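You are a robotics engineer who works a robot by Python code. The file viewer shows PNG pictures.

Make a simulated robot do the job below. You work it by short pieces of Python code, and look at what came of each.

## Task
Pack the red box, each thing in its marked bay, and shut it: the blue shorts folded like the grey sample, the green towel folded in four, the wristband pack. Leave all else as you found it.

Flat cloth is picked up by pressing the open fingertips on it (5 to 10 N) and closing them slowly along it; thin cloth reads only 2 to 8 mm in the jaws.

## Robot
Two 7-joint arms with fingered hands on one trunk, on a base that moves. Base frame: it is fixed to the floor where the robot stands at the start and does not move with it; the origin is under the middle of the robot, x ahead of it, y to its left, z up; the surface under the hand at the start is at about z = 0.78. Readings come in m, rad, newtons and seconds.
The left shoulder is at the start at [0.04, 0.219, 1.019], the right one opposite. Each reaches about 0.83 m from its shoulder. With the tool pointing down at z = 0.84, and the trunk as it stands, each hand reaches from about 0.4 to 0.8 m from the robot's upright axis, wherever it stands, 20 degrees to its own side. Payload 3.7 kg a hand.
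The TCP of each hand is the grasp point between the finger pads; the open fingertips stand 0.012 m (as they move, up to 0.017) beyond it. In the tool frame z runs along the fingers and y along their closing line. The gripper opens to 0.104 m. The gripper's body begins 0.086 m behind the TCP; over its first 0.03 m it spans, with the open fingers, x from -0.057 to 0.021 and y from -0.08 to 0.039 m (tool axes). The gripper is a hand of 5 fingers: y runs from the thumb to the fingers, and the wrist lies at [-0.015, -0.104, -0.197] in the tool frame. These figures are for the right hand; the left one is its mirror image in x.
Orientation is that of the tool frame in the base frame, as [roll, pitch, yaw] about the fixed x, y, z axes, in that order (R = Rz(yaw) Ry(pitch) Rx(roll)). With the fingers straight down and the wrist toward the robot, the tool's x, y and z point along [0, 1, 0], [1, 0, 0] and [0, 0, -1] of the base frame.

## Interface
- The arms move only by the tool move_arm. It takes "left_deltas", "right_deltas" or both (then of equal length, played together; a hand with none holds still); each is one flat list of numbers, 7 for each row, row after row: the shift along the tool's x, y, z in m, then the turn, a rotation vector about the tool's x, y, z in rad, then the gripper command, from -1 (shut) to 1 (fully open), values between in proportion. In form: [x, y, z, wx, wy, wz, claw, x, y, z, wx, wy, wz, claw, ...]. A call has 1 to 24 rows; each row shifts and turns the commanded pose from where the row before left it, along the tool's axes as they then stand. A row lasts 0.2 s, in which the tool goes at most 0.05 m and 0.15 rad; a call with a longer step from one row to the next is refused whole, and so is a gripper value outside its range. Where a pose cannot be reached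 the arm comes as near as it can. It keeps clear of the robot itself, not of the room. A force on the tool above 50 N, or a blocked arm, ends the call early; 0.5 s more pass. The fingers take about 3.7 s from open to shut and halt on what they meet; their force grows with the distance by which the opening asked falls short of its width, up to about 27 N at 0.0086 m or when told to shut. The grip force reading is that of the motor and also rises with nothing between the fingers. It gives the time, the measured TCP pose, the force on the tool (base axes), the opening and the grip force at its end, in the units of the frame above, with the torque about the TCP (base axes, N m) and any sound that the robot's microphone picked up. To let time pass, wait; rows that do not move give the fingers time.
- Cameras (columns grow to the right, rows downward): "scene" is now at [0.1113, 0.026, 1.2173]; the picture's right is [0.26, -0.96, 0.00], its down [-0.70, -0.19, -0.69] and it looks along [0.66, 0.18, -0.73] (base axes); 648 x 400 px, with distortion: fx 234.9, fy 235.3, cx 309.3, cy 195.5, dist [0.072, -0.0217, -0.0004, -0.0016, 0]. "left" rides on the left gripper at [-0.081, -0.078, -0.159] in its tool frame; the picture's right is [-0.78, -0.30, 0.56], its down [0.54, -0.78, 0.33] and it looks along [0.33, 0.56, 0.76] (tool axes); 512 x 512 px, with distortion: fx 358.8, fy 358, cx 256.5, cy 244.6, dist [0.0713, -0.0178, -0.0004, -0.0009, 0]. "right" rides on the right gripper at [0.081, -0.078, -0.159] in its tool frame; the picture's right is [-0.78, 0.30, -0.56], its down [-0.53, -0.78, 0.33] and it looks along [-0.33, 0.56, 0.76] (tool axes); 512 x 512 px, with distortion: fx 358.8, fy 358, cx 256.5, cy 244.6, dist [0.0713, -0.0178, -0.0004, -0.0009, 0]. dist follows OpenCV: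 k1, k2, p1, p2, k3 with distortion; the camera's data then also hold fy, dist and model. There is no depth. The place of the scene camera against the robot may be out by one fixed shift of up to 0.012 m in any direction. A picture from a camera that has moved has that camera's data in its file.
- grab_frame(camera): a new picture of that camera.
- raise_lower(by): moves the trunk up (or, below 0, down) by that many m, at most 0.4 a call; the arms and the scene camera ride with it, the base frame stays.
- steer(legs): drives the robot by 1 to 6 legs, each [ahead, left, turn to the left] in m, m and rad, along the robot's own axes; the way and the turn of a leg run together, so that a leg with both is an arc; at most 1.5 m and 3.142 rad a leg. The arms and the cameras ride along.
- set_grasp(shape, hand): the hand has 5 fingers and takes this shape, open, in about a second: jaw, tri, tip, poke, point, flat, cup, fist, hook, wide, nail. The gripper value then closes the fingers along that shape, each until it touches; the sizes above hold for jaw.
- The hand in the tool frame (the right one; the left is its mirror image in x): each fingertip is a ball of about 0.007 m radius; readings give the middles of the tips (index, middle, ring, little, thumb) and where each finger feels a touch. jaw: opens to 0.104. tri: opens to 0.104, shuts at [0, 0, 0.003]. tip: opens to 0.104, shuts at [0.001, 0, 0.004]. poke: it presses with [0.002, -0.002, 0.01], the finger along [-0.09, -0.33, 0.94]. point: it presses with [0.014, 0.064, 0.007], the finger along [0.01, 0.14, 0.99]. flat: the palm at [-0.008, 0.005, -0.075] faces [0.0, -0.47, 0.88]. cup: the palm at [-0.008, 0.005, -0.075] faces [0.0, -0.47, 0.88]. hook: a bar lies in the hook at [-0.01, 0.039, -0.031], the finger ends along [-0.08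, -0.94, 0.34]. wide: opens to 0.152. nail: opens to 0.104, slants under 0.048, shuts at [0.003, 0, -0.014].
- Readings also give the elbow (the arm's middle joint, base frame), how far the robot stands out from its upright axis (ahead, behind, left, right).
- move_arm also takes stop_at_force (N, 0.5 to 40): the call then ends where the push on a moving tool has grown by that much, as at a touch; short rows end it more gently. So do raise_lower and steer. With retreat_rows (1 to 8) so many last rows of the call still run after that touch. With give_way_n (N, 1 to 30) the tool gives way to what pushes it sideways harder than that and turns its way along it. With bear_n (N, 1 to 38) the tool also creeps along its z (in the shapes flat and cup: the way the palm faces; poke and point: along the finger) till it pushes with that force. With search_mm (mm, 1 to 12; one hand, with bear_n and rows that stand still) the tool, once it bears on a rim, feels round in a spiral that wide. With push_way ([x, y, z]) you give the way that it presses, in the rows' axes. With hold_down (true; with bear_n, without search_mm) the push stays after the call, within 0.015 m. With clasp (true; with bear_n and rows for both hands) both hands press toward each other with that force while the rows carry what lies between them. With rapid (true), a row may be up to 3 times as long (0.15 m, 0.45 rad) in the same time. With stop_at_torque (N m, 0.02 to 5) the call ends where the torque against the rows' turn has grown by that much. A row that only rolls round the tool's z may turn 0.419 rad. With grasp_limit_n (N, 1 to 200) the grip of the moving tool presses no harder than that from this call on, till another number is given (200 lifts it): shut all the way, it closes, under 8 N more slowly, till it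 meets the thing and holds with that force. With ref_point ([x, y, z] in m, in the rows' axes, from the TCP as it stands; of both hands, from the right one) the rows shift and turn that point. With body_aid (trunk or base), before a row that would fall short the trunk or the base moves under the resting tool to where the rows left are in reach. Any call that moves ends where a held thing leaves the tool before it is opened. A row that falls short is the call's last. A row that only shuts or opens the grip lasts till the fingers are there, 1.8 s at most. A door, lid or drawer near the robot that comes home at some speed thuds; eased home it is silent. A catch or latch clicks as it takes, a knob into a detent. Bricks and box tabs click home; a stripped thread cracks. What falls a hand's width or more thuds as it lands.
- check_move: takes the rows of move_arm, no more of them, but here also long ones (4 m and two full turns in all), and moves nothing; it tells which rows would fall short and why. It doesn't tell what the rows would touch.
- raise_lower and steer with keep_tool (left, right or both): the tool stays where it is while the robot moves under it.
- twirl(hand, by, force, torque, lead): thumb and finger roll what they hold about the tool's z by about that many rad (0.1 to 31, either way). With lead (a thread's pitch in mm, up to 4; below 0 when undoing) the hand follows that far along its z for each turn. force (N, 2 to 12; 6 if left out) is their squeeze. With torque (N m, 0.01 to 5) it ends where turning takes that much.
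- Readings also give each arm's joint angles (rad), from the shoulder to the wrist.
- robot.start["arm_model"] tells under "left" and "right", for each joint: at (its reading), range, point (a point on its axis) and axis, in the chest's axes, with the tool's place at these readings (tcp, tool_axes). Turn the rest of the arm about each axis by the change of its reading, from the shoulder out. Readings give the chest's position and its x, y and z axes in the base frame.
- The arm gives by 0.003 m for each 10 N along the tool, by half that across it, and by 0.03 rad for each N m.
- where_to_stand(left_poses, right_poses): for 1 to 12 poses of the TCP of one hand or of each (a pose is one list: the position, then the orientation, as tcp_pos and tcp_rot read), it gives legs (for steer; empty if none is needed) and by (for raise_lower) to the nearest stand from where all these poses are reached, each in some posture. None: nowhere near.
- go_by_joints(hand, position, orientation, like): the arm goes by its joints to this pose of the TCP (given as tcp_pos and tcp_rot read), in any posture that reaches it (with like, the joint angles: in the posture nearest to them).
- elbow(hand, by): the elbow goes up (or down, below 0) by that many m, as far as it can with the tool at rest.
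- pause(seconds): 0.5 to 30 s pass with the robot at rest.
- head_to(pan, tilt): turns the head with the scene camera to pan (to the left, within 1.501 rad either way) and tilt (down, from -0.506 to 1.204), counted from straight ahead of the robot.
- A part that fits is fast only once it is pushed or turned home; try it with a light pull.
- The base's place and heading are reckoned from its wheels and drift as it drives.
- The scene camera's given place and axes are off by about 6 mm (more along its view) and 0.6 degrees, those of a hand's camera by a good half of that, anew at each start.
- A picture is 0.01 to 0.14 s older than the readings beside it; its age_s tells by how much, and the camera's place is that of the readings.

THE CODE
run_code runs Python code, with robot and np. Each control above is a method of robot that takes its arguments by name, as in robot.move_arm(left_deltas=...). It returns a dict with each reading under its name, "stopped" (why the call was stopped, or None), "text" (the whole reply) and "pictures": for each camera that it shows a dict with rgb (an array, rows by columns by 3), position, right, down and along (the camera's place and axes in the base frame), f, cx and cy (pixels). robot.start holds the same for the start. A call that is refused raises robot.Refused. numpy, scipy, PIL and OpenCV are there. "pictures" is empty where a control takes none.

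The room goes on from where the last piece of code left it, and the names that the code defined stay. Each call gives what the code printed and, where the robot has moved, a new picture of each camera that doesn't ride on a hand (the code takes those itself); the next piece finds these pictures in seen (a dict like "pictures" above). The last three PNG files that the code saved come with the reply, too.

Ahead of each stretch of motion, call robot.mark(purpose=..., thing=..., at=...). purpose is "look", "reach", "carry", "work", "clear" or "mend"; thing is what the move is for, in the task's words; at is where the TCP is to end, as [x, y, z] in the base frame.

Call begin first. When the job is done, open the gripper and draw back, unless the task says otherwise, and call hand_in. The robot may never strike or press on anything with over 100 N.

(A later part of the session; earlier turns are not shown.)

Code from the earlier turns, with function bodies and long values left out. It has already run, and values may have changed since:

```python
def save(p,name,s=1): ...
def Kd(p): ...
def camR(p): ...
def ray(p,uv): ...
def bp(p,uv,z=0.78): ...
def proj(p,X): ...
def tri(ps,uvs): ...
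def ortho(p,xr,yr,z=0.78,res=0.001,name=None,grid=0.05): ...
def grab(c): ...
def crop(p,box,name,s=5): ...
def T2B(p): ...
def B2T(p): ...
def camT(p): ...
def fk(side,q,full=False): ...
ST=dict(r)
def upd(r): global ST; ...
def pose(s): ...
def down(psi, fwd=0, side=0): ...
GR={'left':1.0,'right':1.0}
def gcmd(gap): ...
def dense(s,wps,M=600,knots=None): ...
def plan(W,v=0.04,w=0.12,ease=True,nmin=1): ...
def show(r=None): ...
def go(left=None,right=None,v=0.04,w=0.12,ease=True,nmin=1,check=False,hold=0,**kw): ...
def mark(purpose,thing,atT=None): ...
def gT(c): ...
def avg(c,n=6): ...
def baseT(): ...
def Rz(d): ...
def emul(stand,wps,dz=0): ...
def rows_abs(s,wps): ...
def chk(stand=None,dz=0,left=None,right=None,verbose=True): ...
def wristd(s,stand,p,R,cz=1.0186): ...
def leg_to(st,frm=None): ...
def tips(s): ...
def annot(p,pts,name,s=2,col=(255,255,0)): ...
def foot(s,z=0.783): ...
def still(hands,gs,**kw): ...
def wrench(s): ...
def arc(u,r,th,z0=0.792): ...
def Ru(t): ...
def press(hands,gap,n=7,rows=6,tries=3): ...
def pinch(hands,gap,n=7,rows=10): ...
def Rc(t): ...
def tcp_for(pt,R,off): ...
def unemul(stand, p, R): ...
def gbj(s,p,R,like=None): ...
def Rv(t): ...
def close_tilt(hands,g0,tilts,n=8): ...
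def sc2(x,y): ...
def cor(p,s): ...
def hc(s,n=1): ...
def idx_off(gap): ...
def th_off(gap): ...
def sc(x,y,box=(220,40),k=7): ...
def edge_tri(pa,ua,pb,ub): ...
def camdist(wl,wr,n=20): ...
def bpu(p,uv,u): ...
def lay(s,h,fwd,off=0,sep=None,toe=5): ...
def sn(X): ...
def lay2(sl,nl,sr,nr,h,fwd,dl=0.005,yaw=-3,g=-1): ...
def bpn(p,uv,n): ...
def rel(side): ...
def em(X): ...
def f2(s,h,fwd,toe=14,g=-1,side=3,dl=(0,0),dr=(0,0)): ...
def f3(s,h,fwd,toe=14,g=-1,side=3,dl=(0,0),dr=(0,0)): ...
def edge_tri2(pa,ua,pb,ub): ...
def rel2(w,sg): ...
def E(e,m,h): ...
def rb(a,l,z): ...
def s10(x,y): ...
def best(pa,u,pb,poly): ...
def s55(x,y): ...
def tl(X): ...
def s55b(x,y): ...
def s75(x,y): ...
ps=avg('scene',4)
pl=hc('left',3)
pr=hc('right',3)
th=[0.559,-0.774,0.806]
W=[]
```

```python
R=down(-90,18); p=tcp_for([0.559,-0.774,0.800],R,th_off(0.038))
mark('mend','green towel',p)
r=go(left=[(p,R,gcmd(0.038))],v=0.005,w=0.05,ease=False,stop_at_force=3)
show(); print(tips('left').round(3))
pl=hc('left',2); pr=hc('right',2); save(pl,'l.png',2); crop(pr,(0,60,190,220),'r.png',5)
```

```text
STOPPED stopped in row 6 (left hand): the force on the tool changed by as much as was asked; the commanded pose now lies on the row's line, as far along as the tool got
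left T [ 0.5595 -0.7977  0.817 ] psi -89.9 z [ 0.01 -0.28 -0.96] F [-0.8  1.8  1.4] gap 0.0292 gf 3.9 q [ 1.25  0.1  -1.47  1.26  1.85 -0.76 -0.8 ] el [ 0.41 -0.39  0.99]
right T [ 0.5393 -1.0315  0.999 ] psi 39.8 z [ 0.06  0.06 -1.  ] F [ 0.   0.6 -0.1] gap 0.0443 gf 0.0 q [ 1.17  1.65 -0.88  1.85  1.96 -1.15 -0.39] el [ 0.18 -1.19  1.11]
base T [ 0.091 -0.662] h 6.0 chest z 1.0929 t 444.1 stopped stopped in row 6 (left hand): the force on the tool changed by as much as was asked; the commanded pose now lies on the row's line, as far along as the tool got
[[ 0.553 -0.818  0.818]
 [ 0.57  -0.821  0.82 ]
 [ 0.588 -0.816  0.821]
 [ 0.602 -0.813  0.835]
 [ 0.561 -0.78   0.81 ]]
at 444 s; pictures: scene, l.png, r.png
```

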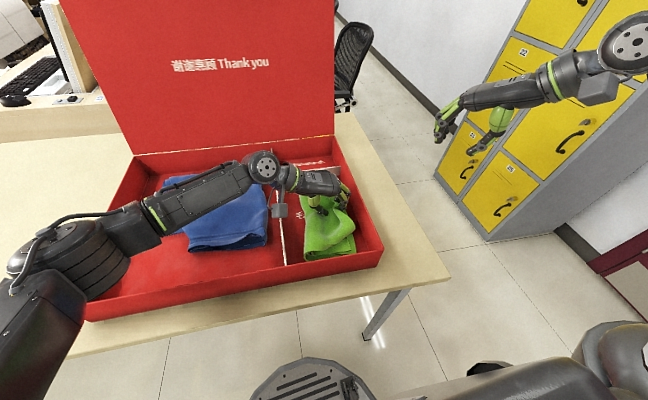

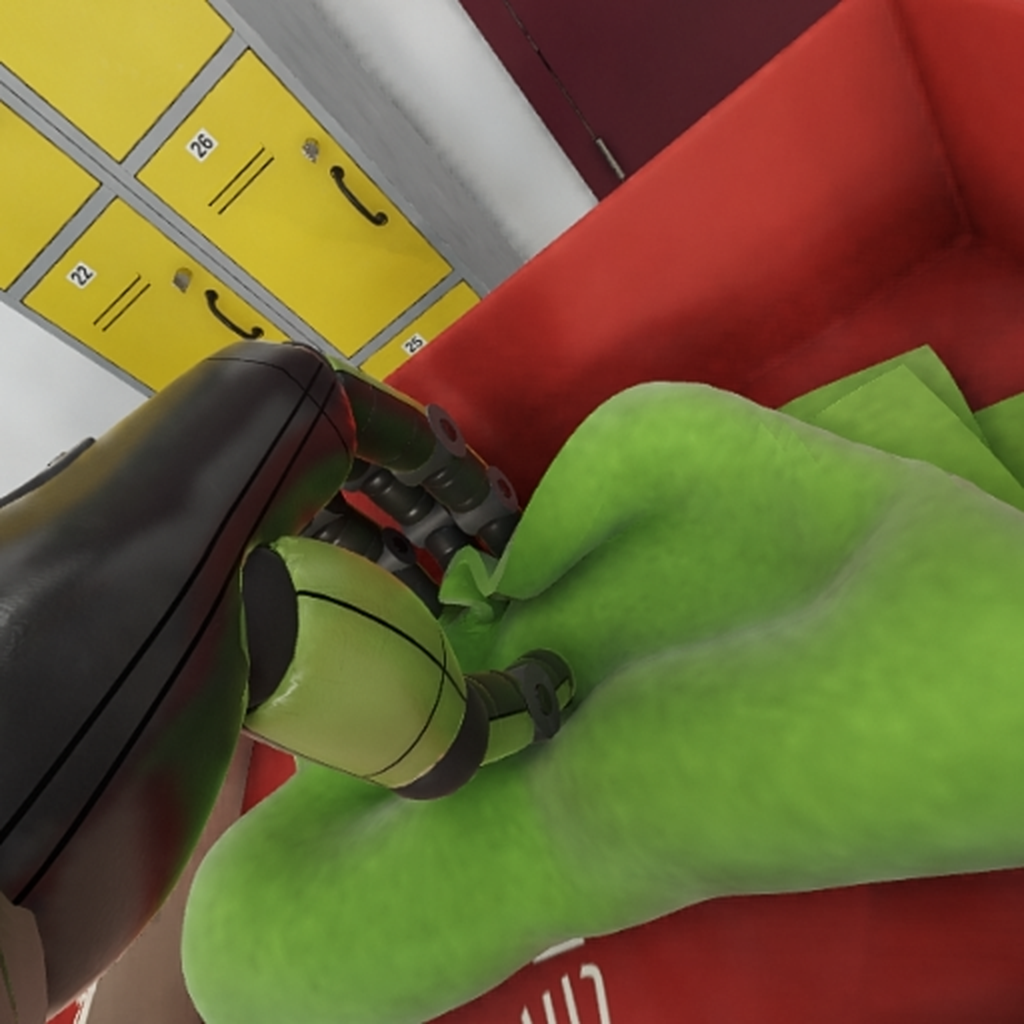

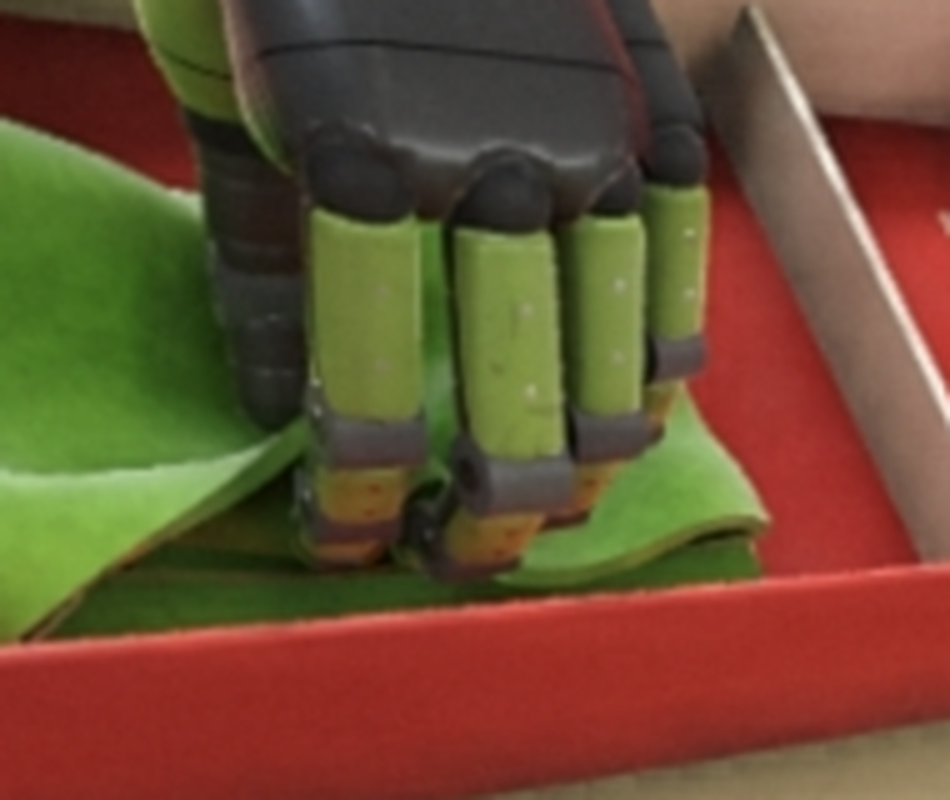

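```python
print(GR, gcmd(0.038))
th=[0.560,-0.778,0.805]
W=[]
for f,g in ((23,0.045),(29,0.060),(35,0.078)):
    R=down(-90,f); W.append((tcp_for(th,R,th_off(g)),R,gcmd(g)))
mark('mend','green towel',W[-1][0])
r=go(left=W,v=0.003,w=0.03,ease=False,hold=1)
show(); print(tips('left').round(3)); print(r['text'][:900])
pl=hc('left',2); pr=hc('right',2); save(pl,'l.png',2); crop(pr,(0,60,190,220),'r.png',5)
```

```text
{'left': -0.26923076923076916, 'right': -0.13461538461538458} -0.26923076923076916
left T [ 0.5591 -0.8155  0.8385] psi -89.9 z [ 0.   -0.58 -0.82] F [-1.2 -2.2  6.7] gap 0.0792 gf 0.1 q [ 1.03  0.12 -1.24  1.25  2.02 -0.73 -1.13] el [ 0.38 -0.39  0.94]
right T [ 0.5389 -1.0311  0.9995] psi 39.8 z [ 0.06  0.06 -1.  ] F [ 0.1  0.3 -0.1] gap 0.0443 gf 0.1 q [ 1.17  1.65 -0.88  1.85  1.95 -1.15 -0.39] el [ 0.18 -1.19  1.11]
base T [ 0.091 -0.662] h 6.0 chest z 1.093 t 447.0 stopped None
[[ 0.553 -0.855  0.862]
 [ 0.57  -0.855  0.862]
 [ 0.588 -0.855  0.866]
 [ 0.601 -0.846  0.877]
 [ 0.559 -0.775  0.808]]
t: 447.0
left_tcp_pos: [0.7249, -0.6724, 0.8385]
left_tcp_rot: [2.526, 0.0, 0.223]
left_ft_force: [-0.7, -2.4, 6.7]
left_torque: [0.18, -0.02, 0.17]
left_finger_gap: 0.0792
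left_grip_force: 0.1
left_shape: jaw
left_fingertips: [[-0.0059, 0.0459, 0.0036], [0.0111, 0.0459, 0.0032], [0.0291, 0.0479, 0.0004], [0.0423, 0.0472, -0.0138], [-0.0002, -0.0506, 0.0017]]
left_joint angles: [1.03, 0.12, -1.236, 1.25, 2.019, -0.733, -1.126]
left_elbow: [0.4591, -0.2971, 0.936]
right_tcp_pos: [0.7527, -0.8871, 0.9995]
right_tcp_rot: [3.053, -0.005, 2.488]
right_ft_force: [0.0, 0.3, -0.1]
right_torque: [-0.04, 0.0, 0.0]
right_finger_gap: 0.0443
right_grip_force: 0.1
right_shape: jaw
right_fingertips: [[0.0056, 0.0288, 0.0037], [-0.0108, 0.0289, 0.0042], [-0.0273, 0.0293, -0.0004], [-0.042, 0.0315, -0.012], [-0.0005, -0.0299, 0.0026]]
right_joint angles: [1.169, 1.651, -0.883, 1.852, 1.953, -1.154, -0.38
at 447 s; pictures: scene, l.png, r.png
```

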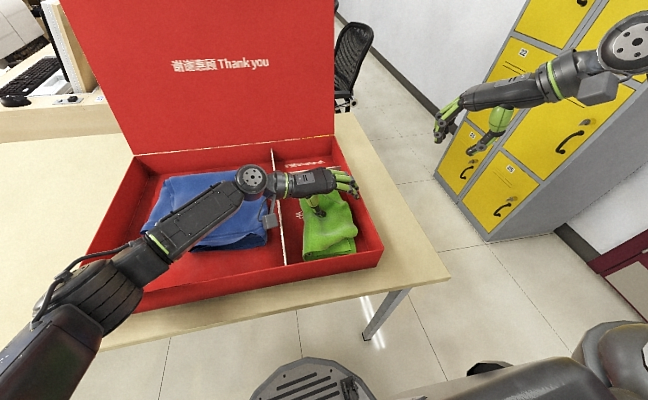

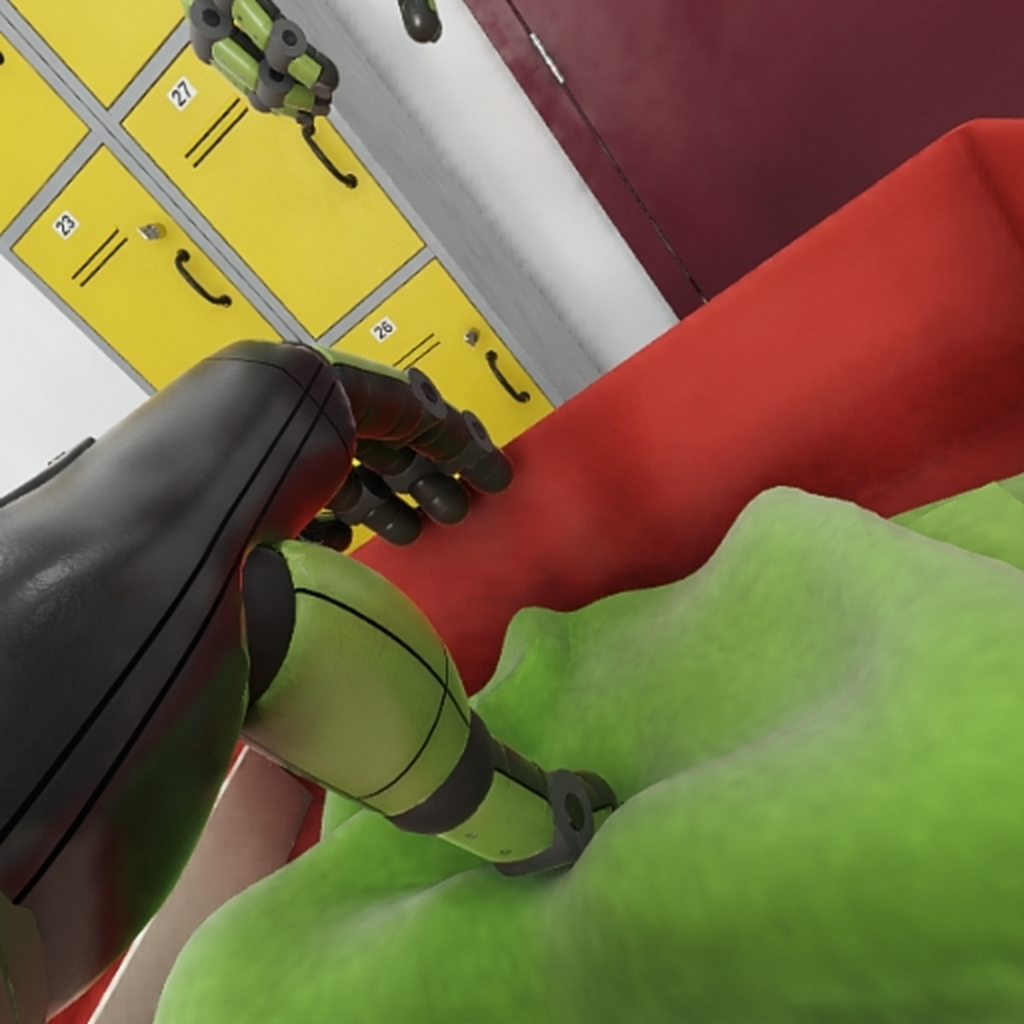

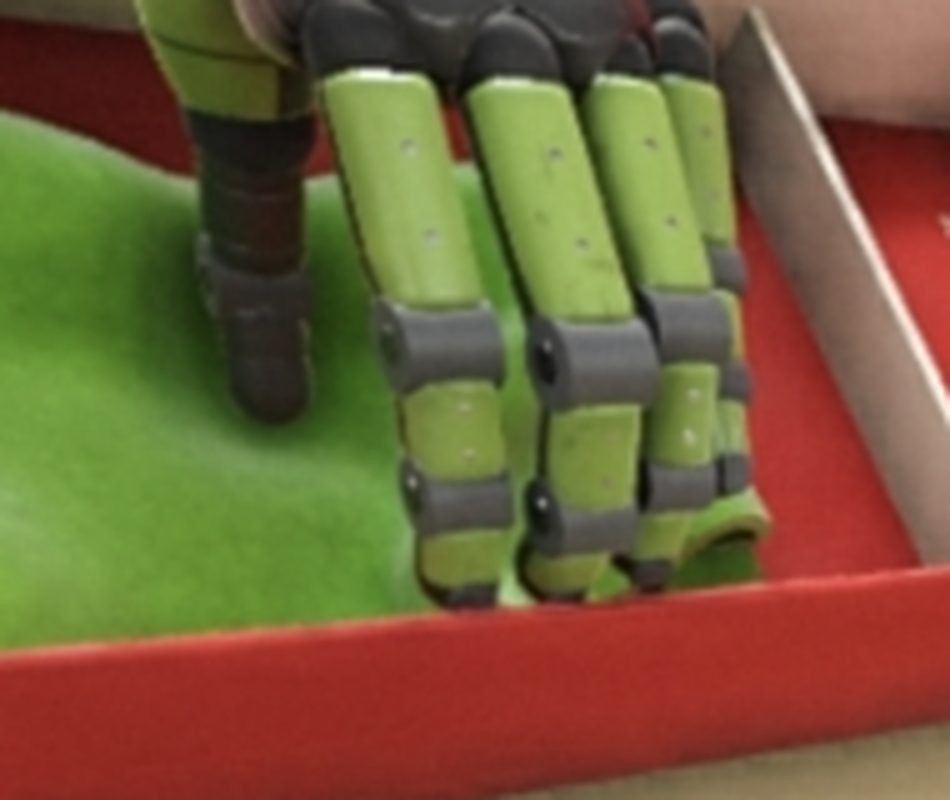

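```python
ps=avg('scene',8)
crop(ps,(280,170,390,275),'s.png',9)
ortho(ps,(0.40,0.72),(-0.89,-0.64),z=0.805,res=0.00035,name='o.png',grid=0.02)
pr=hc('right',2); save(pr,'r.png',2)
```

```text
at 447 s; pictures: s.png, o.png, r.png
```

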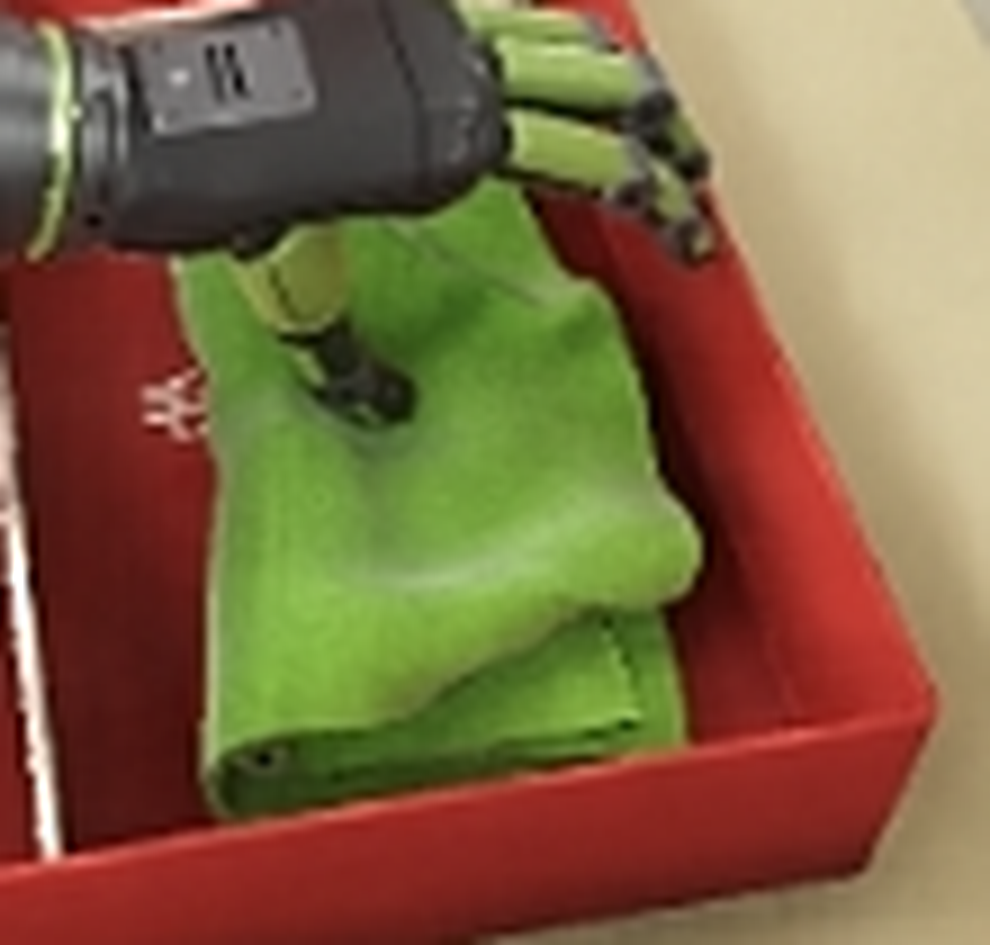

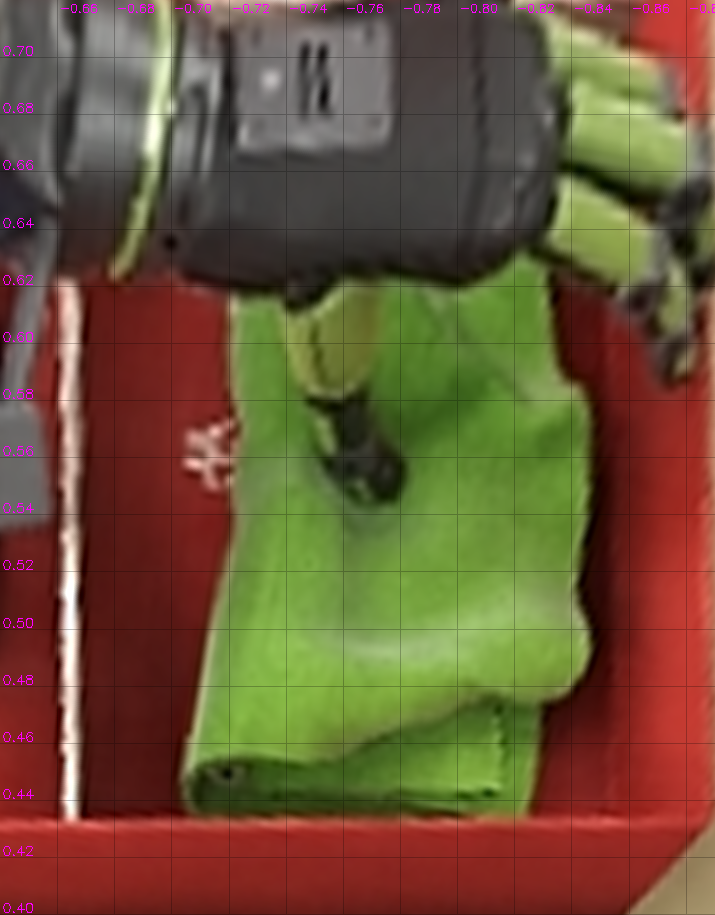

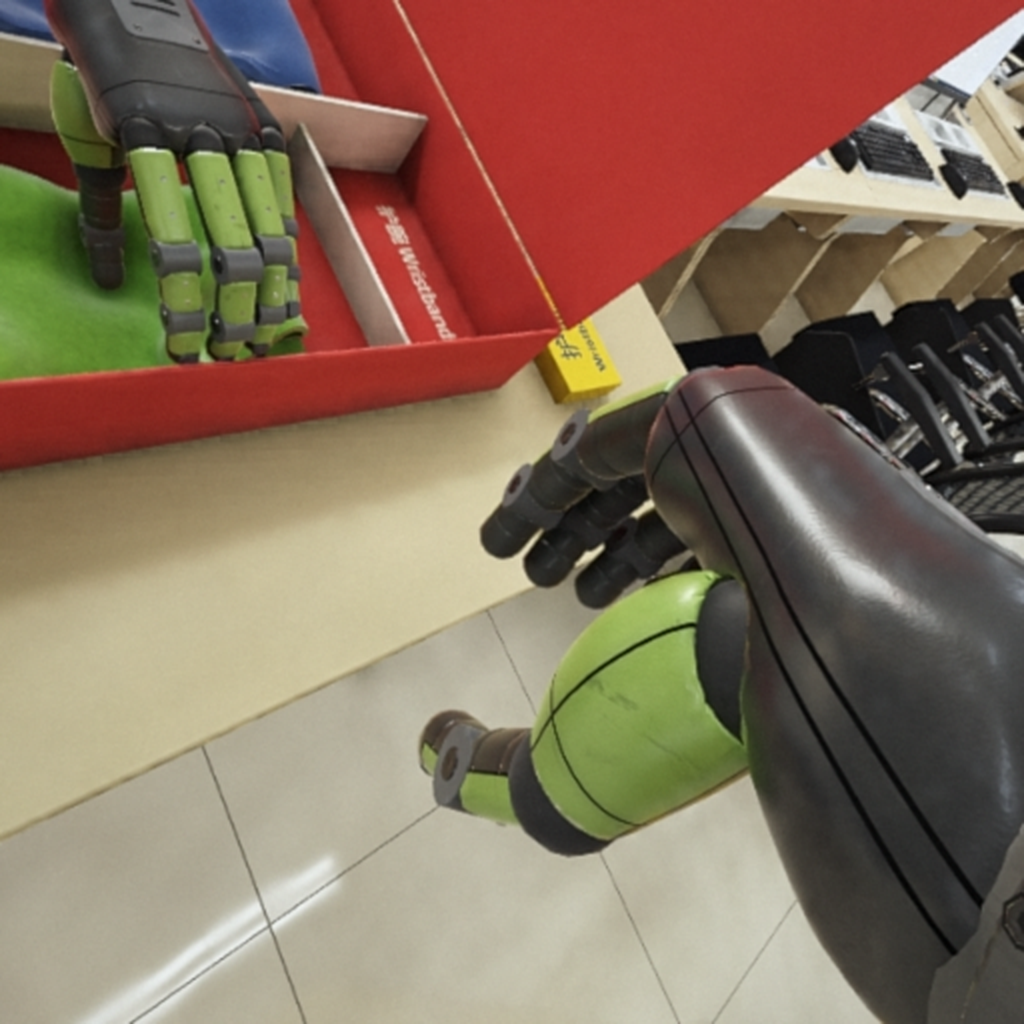

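```python
pl=hc('left',3)
def c9(x,y): return (280+x/9-0.5+0.056,170+y/9-0.5+0.056)
for uv in [c9(690,525),c9(670,500),c9(640,505)]:
    print(tri([ps,pl],[[uv],[(390,243.5)]]))
for z in (0.81,0.82,0.83,0.84):
    print(z,bp(pl,[(390,243.5),(440,258),(500,282),(345,287),(262,304)],z).round(3).tolist())
    print('   ',bp(ps,[c9(690,525),c9(600,510),c9(500,560),c9(400,585),c9(600,602),c9(680,600),c9(420,710),c9(590,285)],z).round(3)[:,:2].tolist())
crop(pl,(230,200,512,440),'l.png',4)
print(pl['position'])
```

```text
(array([ 0.48810335, -0.84039727,  0.81496684]), [0.002313562560024679, 0.0023135625600244807])
(array([ 0.48989392, -0.83426253,  0.82061749]), [0.005141809052892116, 0.005141809052891996])
(array([ 0.48854107, -0.82533307,  0.8247836 ]), [0.003898419621135583, 0.0038984196211356154])
0.81 [[0.487, -0.846, 0.81], [0.471, -0.812, 0.81], [0.46, -0.781, 0.81], [0.519, -0.83, 0.81], [0.58, -0.864, 0.81]]
    [[0.494, -0.843], [0.503, -0.821], [0.492, -0.791], [0.489, -0.763], [0.475, -0.813], [0.472, -0.834], [0.453, -0.76], [0.579, -0.84]]
0.82 [[0.486, -0.829, 0.82], [0.472, -0.798, 0.82], [0.462, -0.77, 0.82], [0.515, -0.814, 0.82], [0.571, -0.845, 0.82]]
    [[0.488, -0.84], [0.496, -0.818], [0.486, -0.788], [0.483, -0.761], [0.469, -0.81], [0.466, -0.83], [0.448, -0.758], [0.571, -0.837]]
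0.83 [[0.485, -0.811, 0.83], [0.472, -0.783, 0.83], [0.463, -0.758, 0.83], [0.511, -0.798, 0.83], [0.561, -0.826, 0.83]]
    [[0.482, -0.836], [0.49, -0.815], [0.48, -0.786], [0.477, -0.759], [0.464, -0.807], [0.461, -0.827], [0.442, -0.756], [0.563, -0.833]]
0.84 [[0.484, -0.794, 0.84], [0.473, -0.769, 0.84], [0.465, -0.747, 0.84], [0.507, -0.782, 0.84], [0.552, -0.807, 0.84]]
    [[0.475, -0.833], [0.484, -0.812], [0.474, -0.783], [0.471, -0.757], [0.458, -0.804], [0.455, -0.824], [0.437, -0.755], [0.556, -0.83]]
[ 0.47737401 -0.65780219  0.91783922]
at 447 s; pictures: l.png
```

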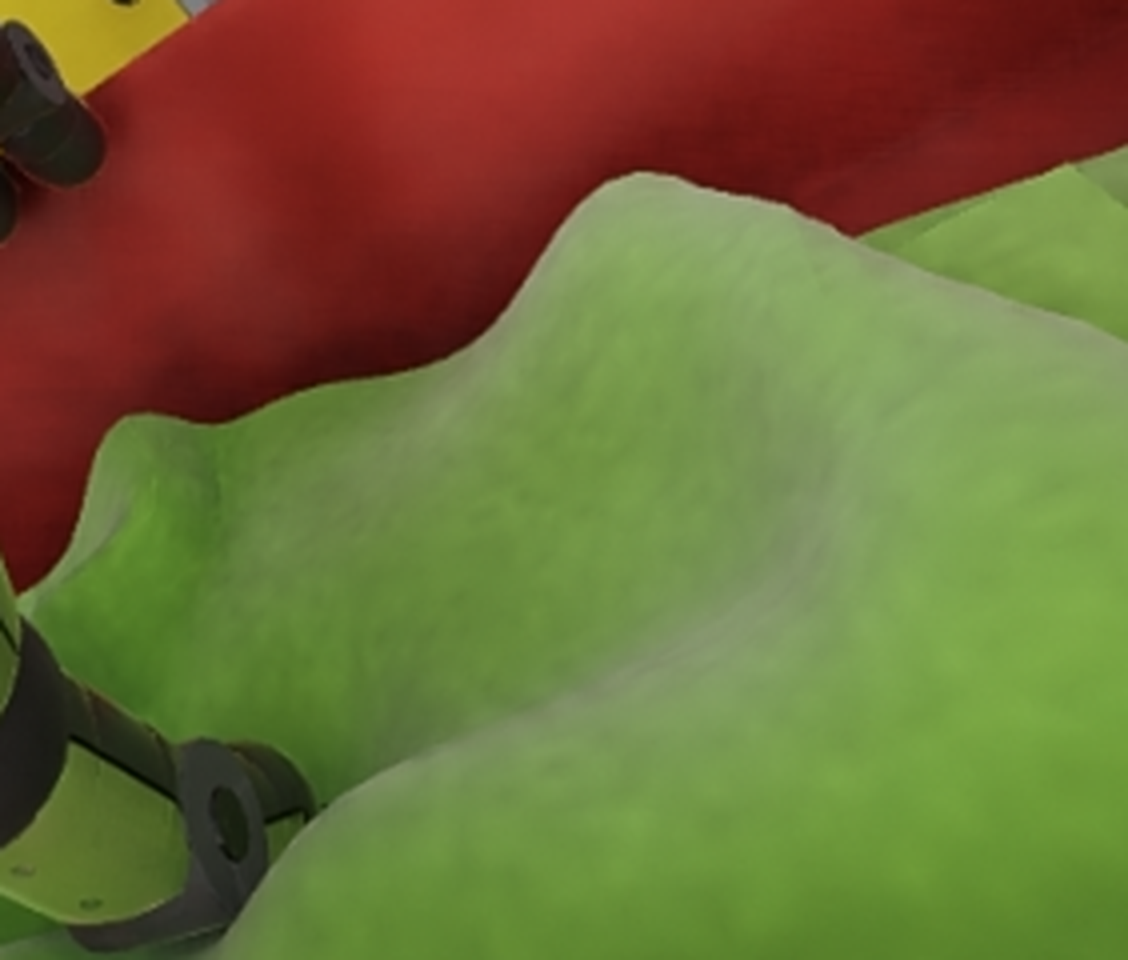

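```python
for s,psi in (('left',10),('right',30)):
    print(s)
    W=[([0.50,-0.81,0.91],down(psi,0),0),([0.487,-0.815,0.813],down(psi,0),0),([0.487,-0.815,0.84],down(psi,-30),0),([0.48,-0.815,0.81],down(psi,-20),0)]
    if s=='left': W=[([0.56,-0.79,0.90],down(-80,15),0)]+W
    chk(**{s:W})
```

```text
left
None every row is in reach
right
None every row is in reach
at 447 s; pictures: scene
```

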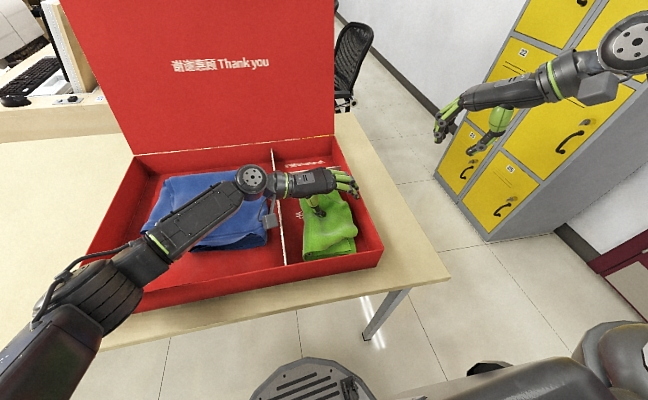

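```python
WL=[([0.562,-0.805,0.885],down(-90,30),gcmd(0.07)),([0.61,-0.70,0.915],down(-95,25),gcmd(0.05))]
WR=[([0.50,-0.97,0.97],down(36,0),gcmd(0.046)),([0.487,-0.815,0.875],down(28,0),gcmd(0.046))]
print(camdist(WL,WR)); go(left=WL,right=WR,check=True)
mark('mend','green towel',WR[-1][0])
r=go(left=WL,right=WR,v=0.03,w=0.1); show()
ps=avg('scene',4); pl=hc('left',2); pr=hc('right',2)
crop(ps,(270,160,400,280),'s.png',8); save(pl,'l.png',2); save(pr,'r.png',2)
```

```text
[[0.437 0.417 0.397 0.377 0.358 0.339 0.339 0.321 0.305 0.292 0.282 0.277]
 [0.27  0.254 0.238 0.223 0.209 0.196 0.196 0.182 0.172 0.167 0.168 0.173]]
9 rows; every row is in reach
left fingertips at the last pose, as now bent (base frame): [[0.75, -0.592, 0.926], [0.767, -0.589, 0.926], [0.783, -0.587, 0.929], [0.798, -0.579, 0.943], [0.744, -0.504, 0.887]]
right fingertips at the last pose, as now bent (base frame): [[0.673, -0.664, 0.871], [0.684, -0.677, 0.871], [0.696, -0.689, 0.875], [0.707, -0.699, 0.887], [0.633, -0.708, 0.872]]
left T [ 0.6112 -0.6995  0.9097] psi -94.8 z [-0.04 -0.42 -0.9 ] F [-0.9  0.  -0.3] gap 0.05 gf 0.1 q [ 1.29  0.25 -1.21  1.12  2.13 -1.11 -1.13] el [ 0.41 -0.35  1.01]
right T [ 0.4874 -0.8147  0.8754] psi 28.0 z [-0.  0. -1.] F [0.3 0.2 0.1] gap 0.0458 gf 0.0 q [ 0.99  1.19 -1.01  2.44  0.98 -1.29  0.83] el [ 0.3  -1.15  1.03]
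base T [ 0.091 -0.662] h 6.0 chest z 1.093 t 450.3 stopped None
at 450 s; pictures: scene, s.png, l.png, r.png
```

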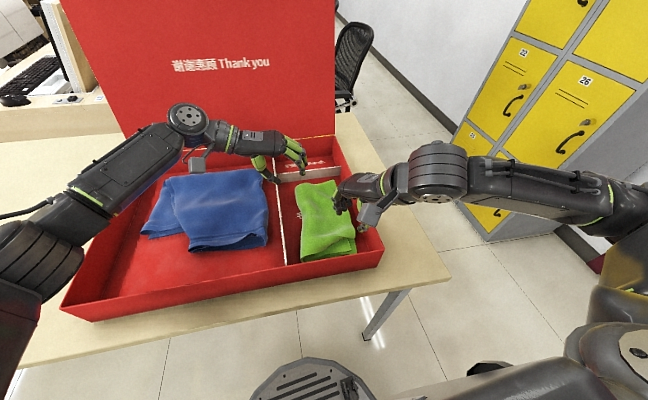

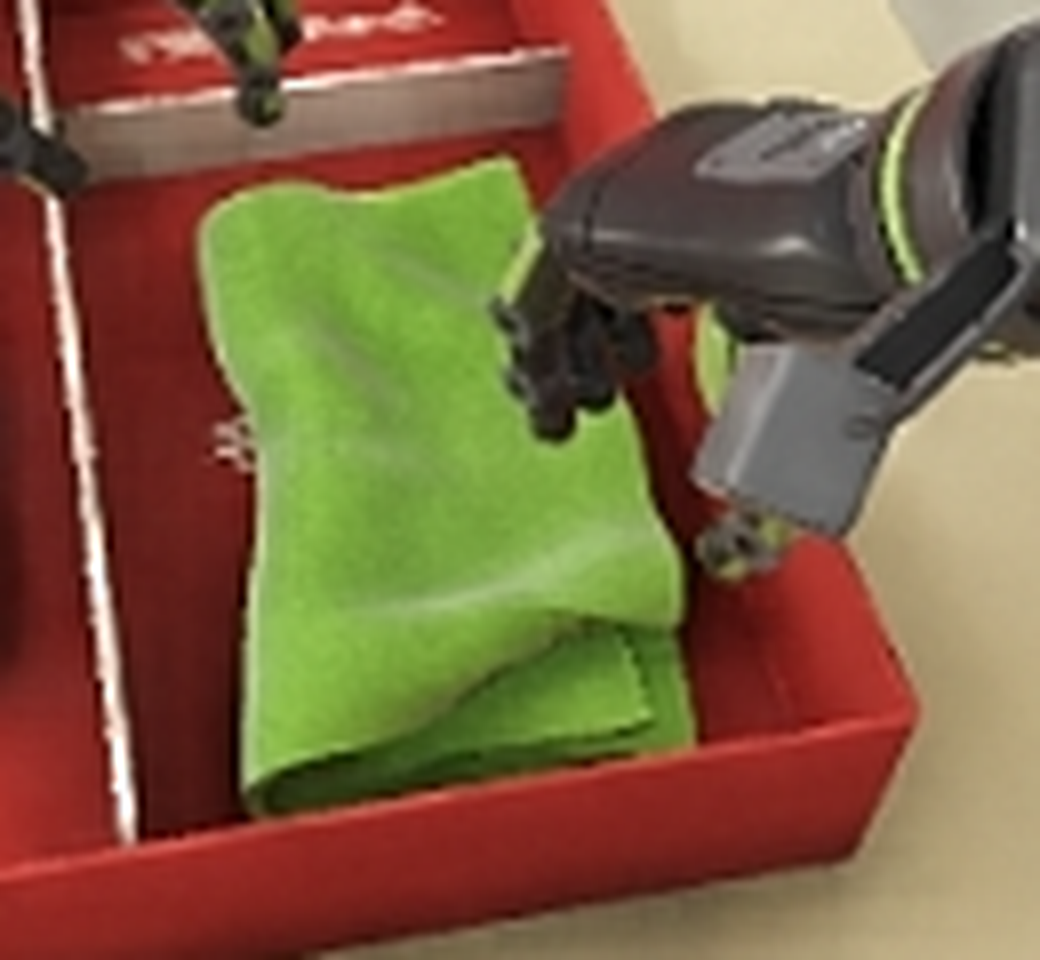

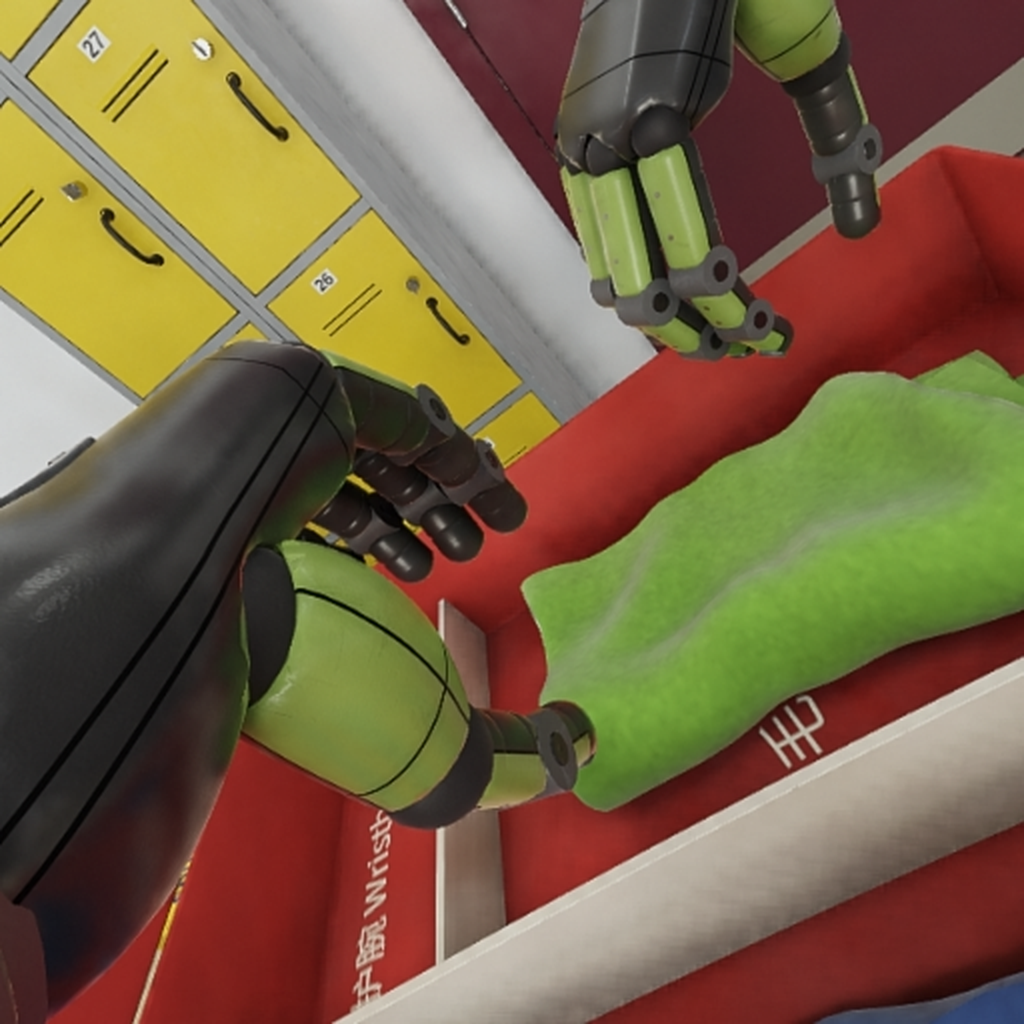

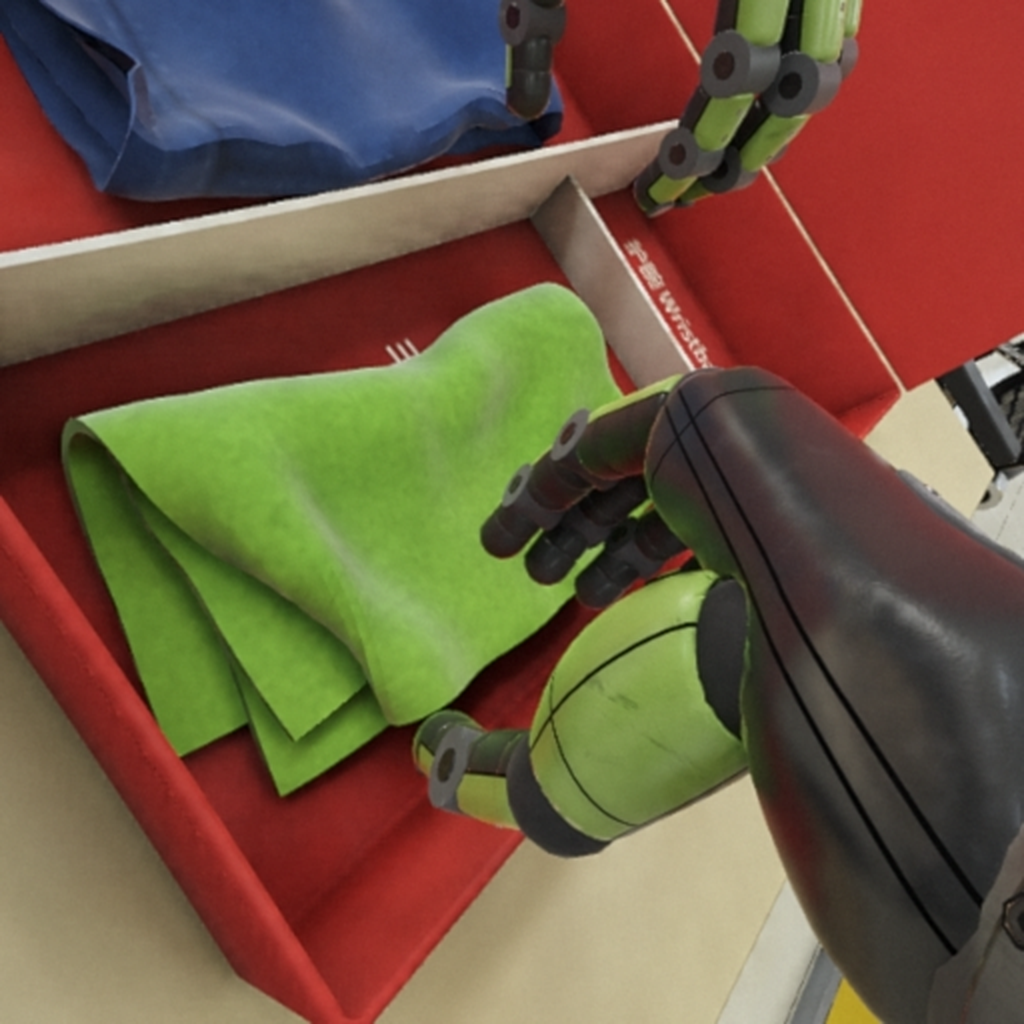

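```python
print('ply4',bp(pr,[(90.5,378)],0.786).round(3),'ply3',bp(pr,[(141,398)],0.790).round(3),'ply2',bp(pr,[(148,370)],0.797).round(3))
print('wall',bp(pr,[(0,250),(165,505),(190,505),(260,420)],0.856).round(3).tolist())
for z in (0.80,0.81,0.82): print(z,bp(pr,[(196,362),(180,335),(150,302),(110,278),(70,245),(225,350),(240,335),(285,300)],z).round(3)[:,:2].tolist())
def c8(x,y): return (270+x/8-0.5+0.06,160+y/8-0.5+0.06)
print(tri([ps,pr],[[c8(680,622)],[(196,361)]]), tri([ps,pr],[[c8(655,718)],[(148,370)]]))
ortho(pr,(0.40,0.60),(-0.88,-0.68),z=0.805,res=0.00022,name='o.png',grid=0.02)
crop(pr,(60,240,260,420),'r.png',5)
```

```text
ply4 [[ 0.428 -0.799  0.786]] ply3 [[ 0.443 -0.828  0.79 ]] ply2 [[ 0.454 -0.816  0.797]]
wall [[0.415, -0.727, 0.856], [0.412, -0.857, 0.856], [0.42, -0.866, 0.856], [0.47, -0.867, 0.856]]
0.8 [[0.481, -0.832], [0.482, -0.811], [0.477, -0.781], [0.465, -0.754], [0.456, -0.724], [0.503, -0.84], [0.52, -0.839], [0.576, -0.843]]
0.81 [[0.477, -0.83], [0.478, -0.809], [0.473, -0.781], [0.461, -0.755], [0.453, -0.726], [0.498, -0.837], [0.515, -0.836], [0.567, -0.84]]
0.82 [[0.472, -0.828], [0.474, -0.808], [0.47, -0.781], [0.458, -0.756], [0.45, -0.729], [0.493, -0.835], [0.509, -0.834], [0.559, -0.838]]
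(array([ 0.48602494, -0.83677659,  0.78461503]), [0.00235425092182777, 0.0023542509218276047]) (array([ 0.45603195, -0.81978778,  0.78425057]), [0.002154180917279162, 0.002154180917279194])
at 450 s; pictures: o.png, r.png
```

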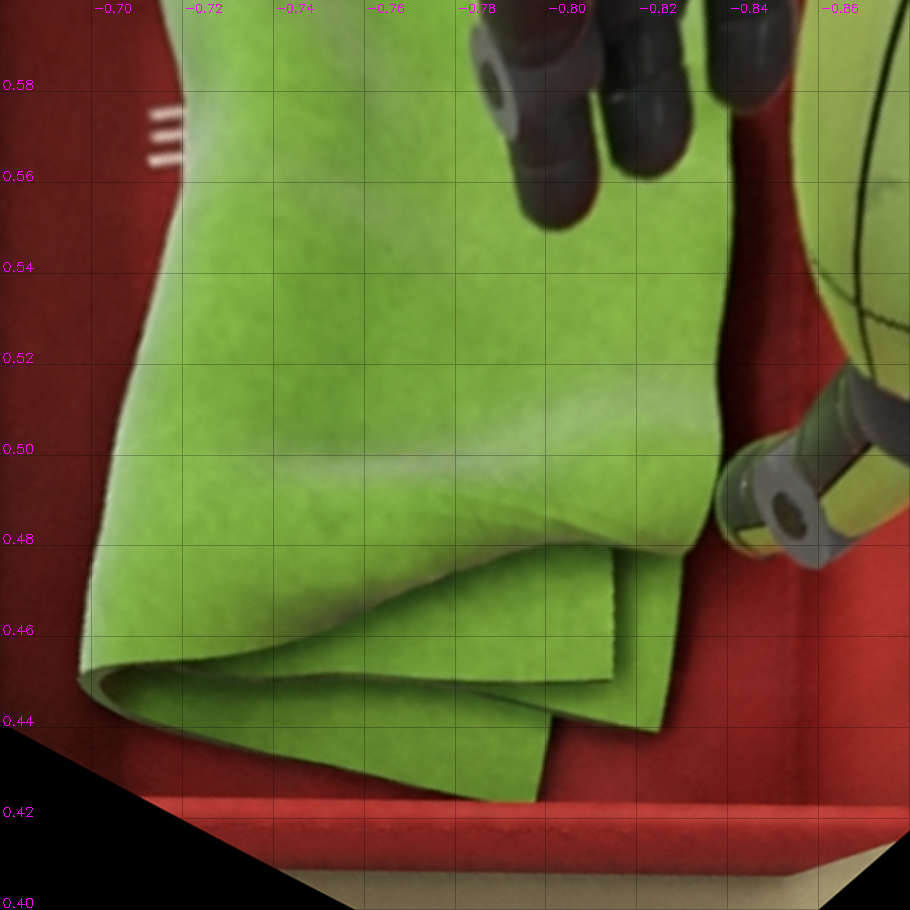

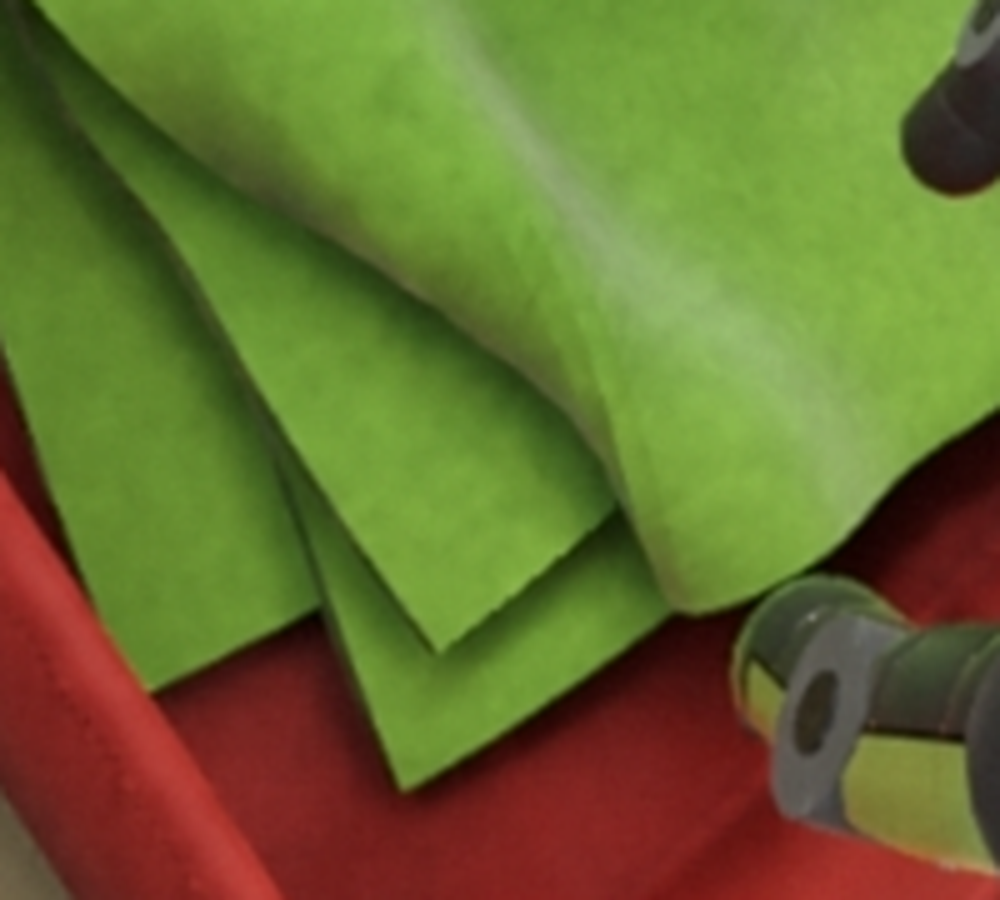

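```python
poly=[(196,362),(212,359),(225,350),(240,335),(285,300)]
for uv in [(445,188),(431,186),(415,190),(402,202),(390,217),(360,231)]:
    print(uv,best(pl,uv,pr,poly))
print(tri([pl,pr],[[(490,175.5)],[(141,398)]]),tri([pl,pr],[[(490,175.5)],[(148,370)]]))
crop(pl,(370,140,512,260),'l.png',7)
annot(pl,tips('right'),'a.png',2)
```

```text
(445, 188) (array([196., 362.]), array([ 0.474, -0.828,  0.806]), 0.0045)
(431, 186) (array([199., 362.]), array([ 0.478, -0.831,  0.81 ]), 0.0)
(415, 190) (array([217., 356.]), array([ 0.489, -0.835,  0.813]), 0.0)
(402, 202) (array([229., 346.]), array([ 0.503, -0.837,  0.809]), 0.0)
(390, 217) (array([239., 336.]), array([ 0.519, -0.839,  0.802]), 0.0)
(360, 231) (array([268., 314.]), array([ 0.547, -0.84 ,  0.807]), 0.0001)
(array([ 0.4401323 , -0.82597625,  0.79096384]), [0.003202121143306774, 0.0032021211433067797]) (array([ 0.44718835, -0.81205382,  0.80392155]), [0.004970776905548136, 0.004970776905548247])
at 450 s; pictures: l.png, a.png
```

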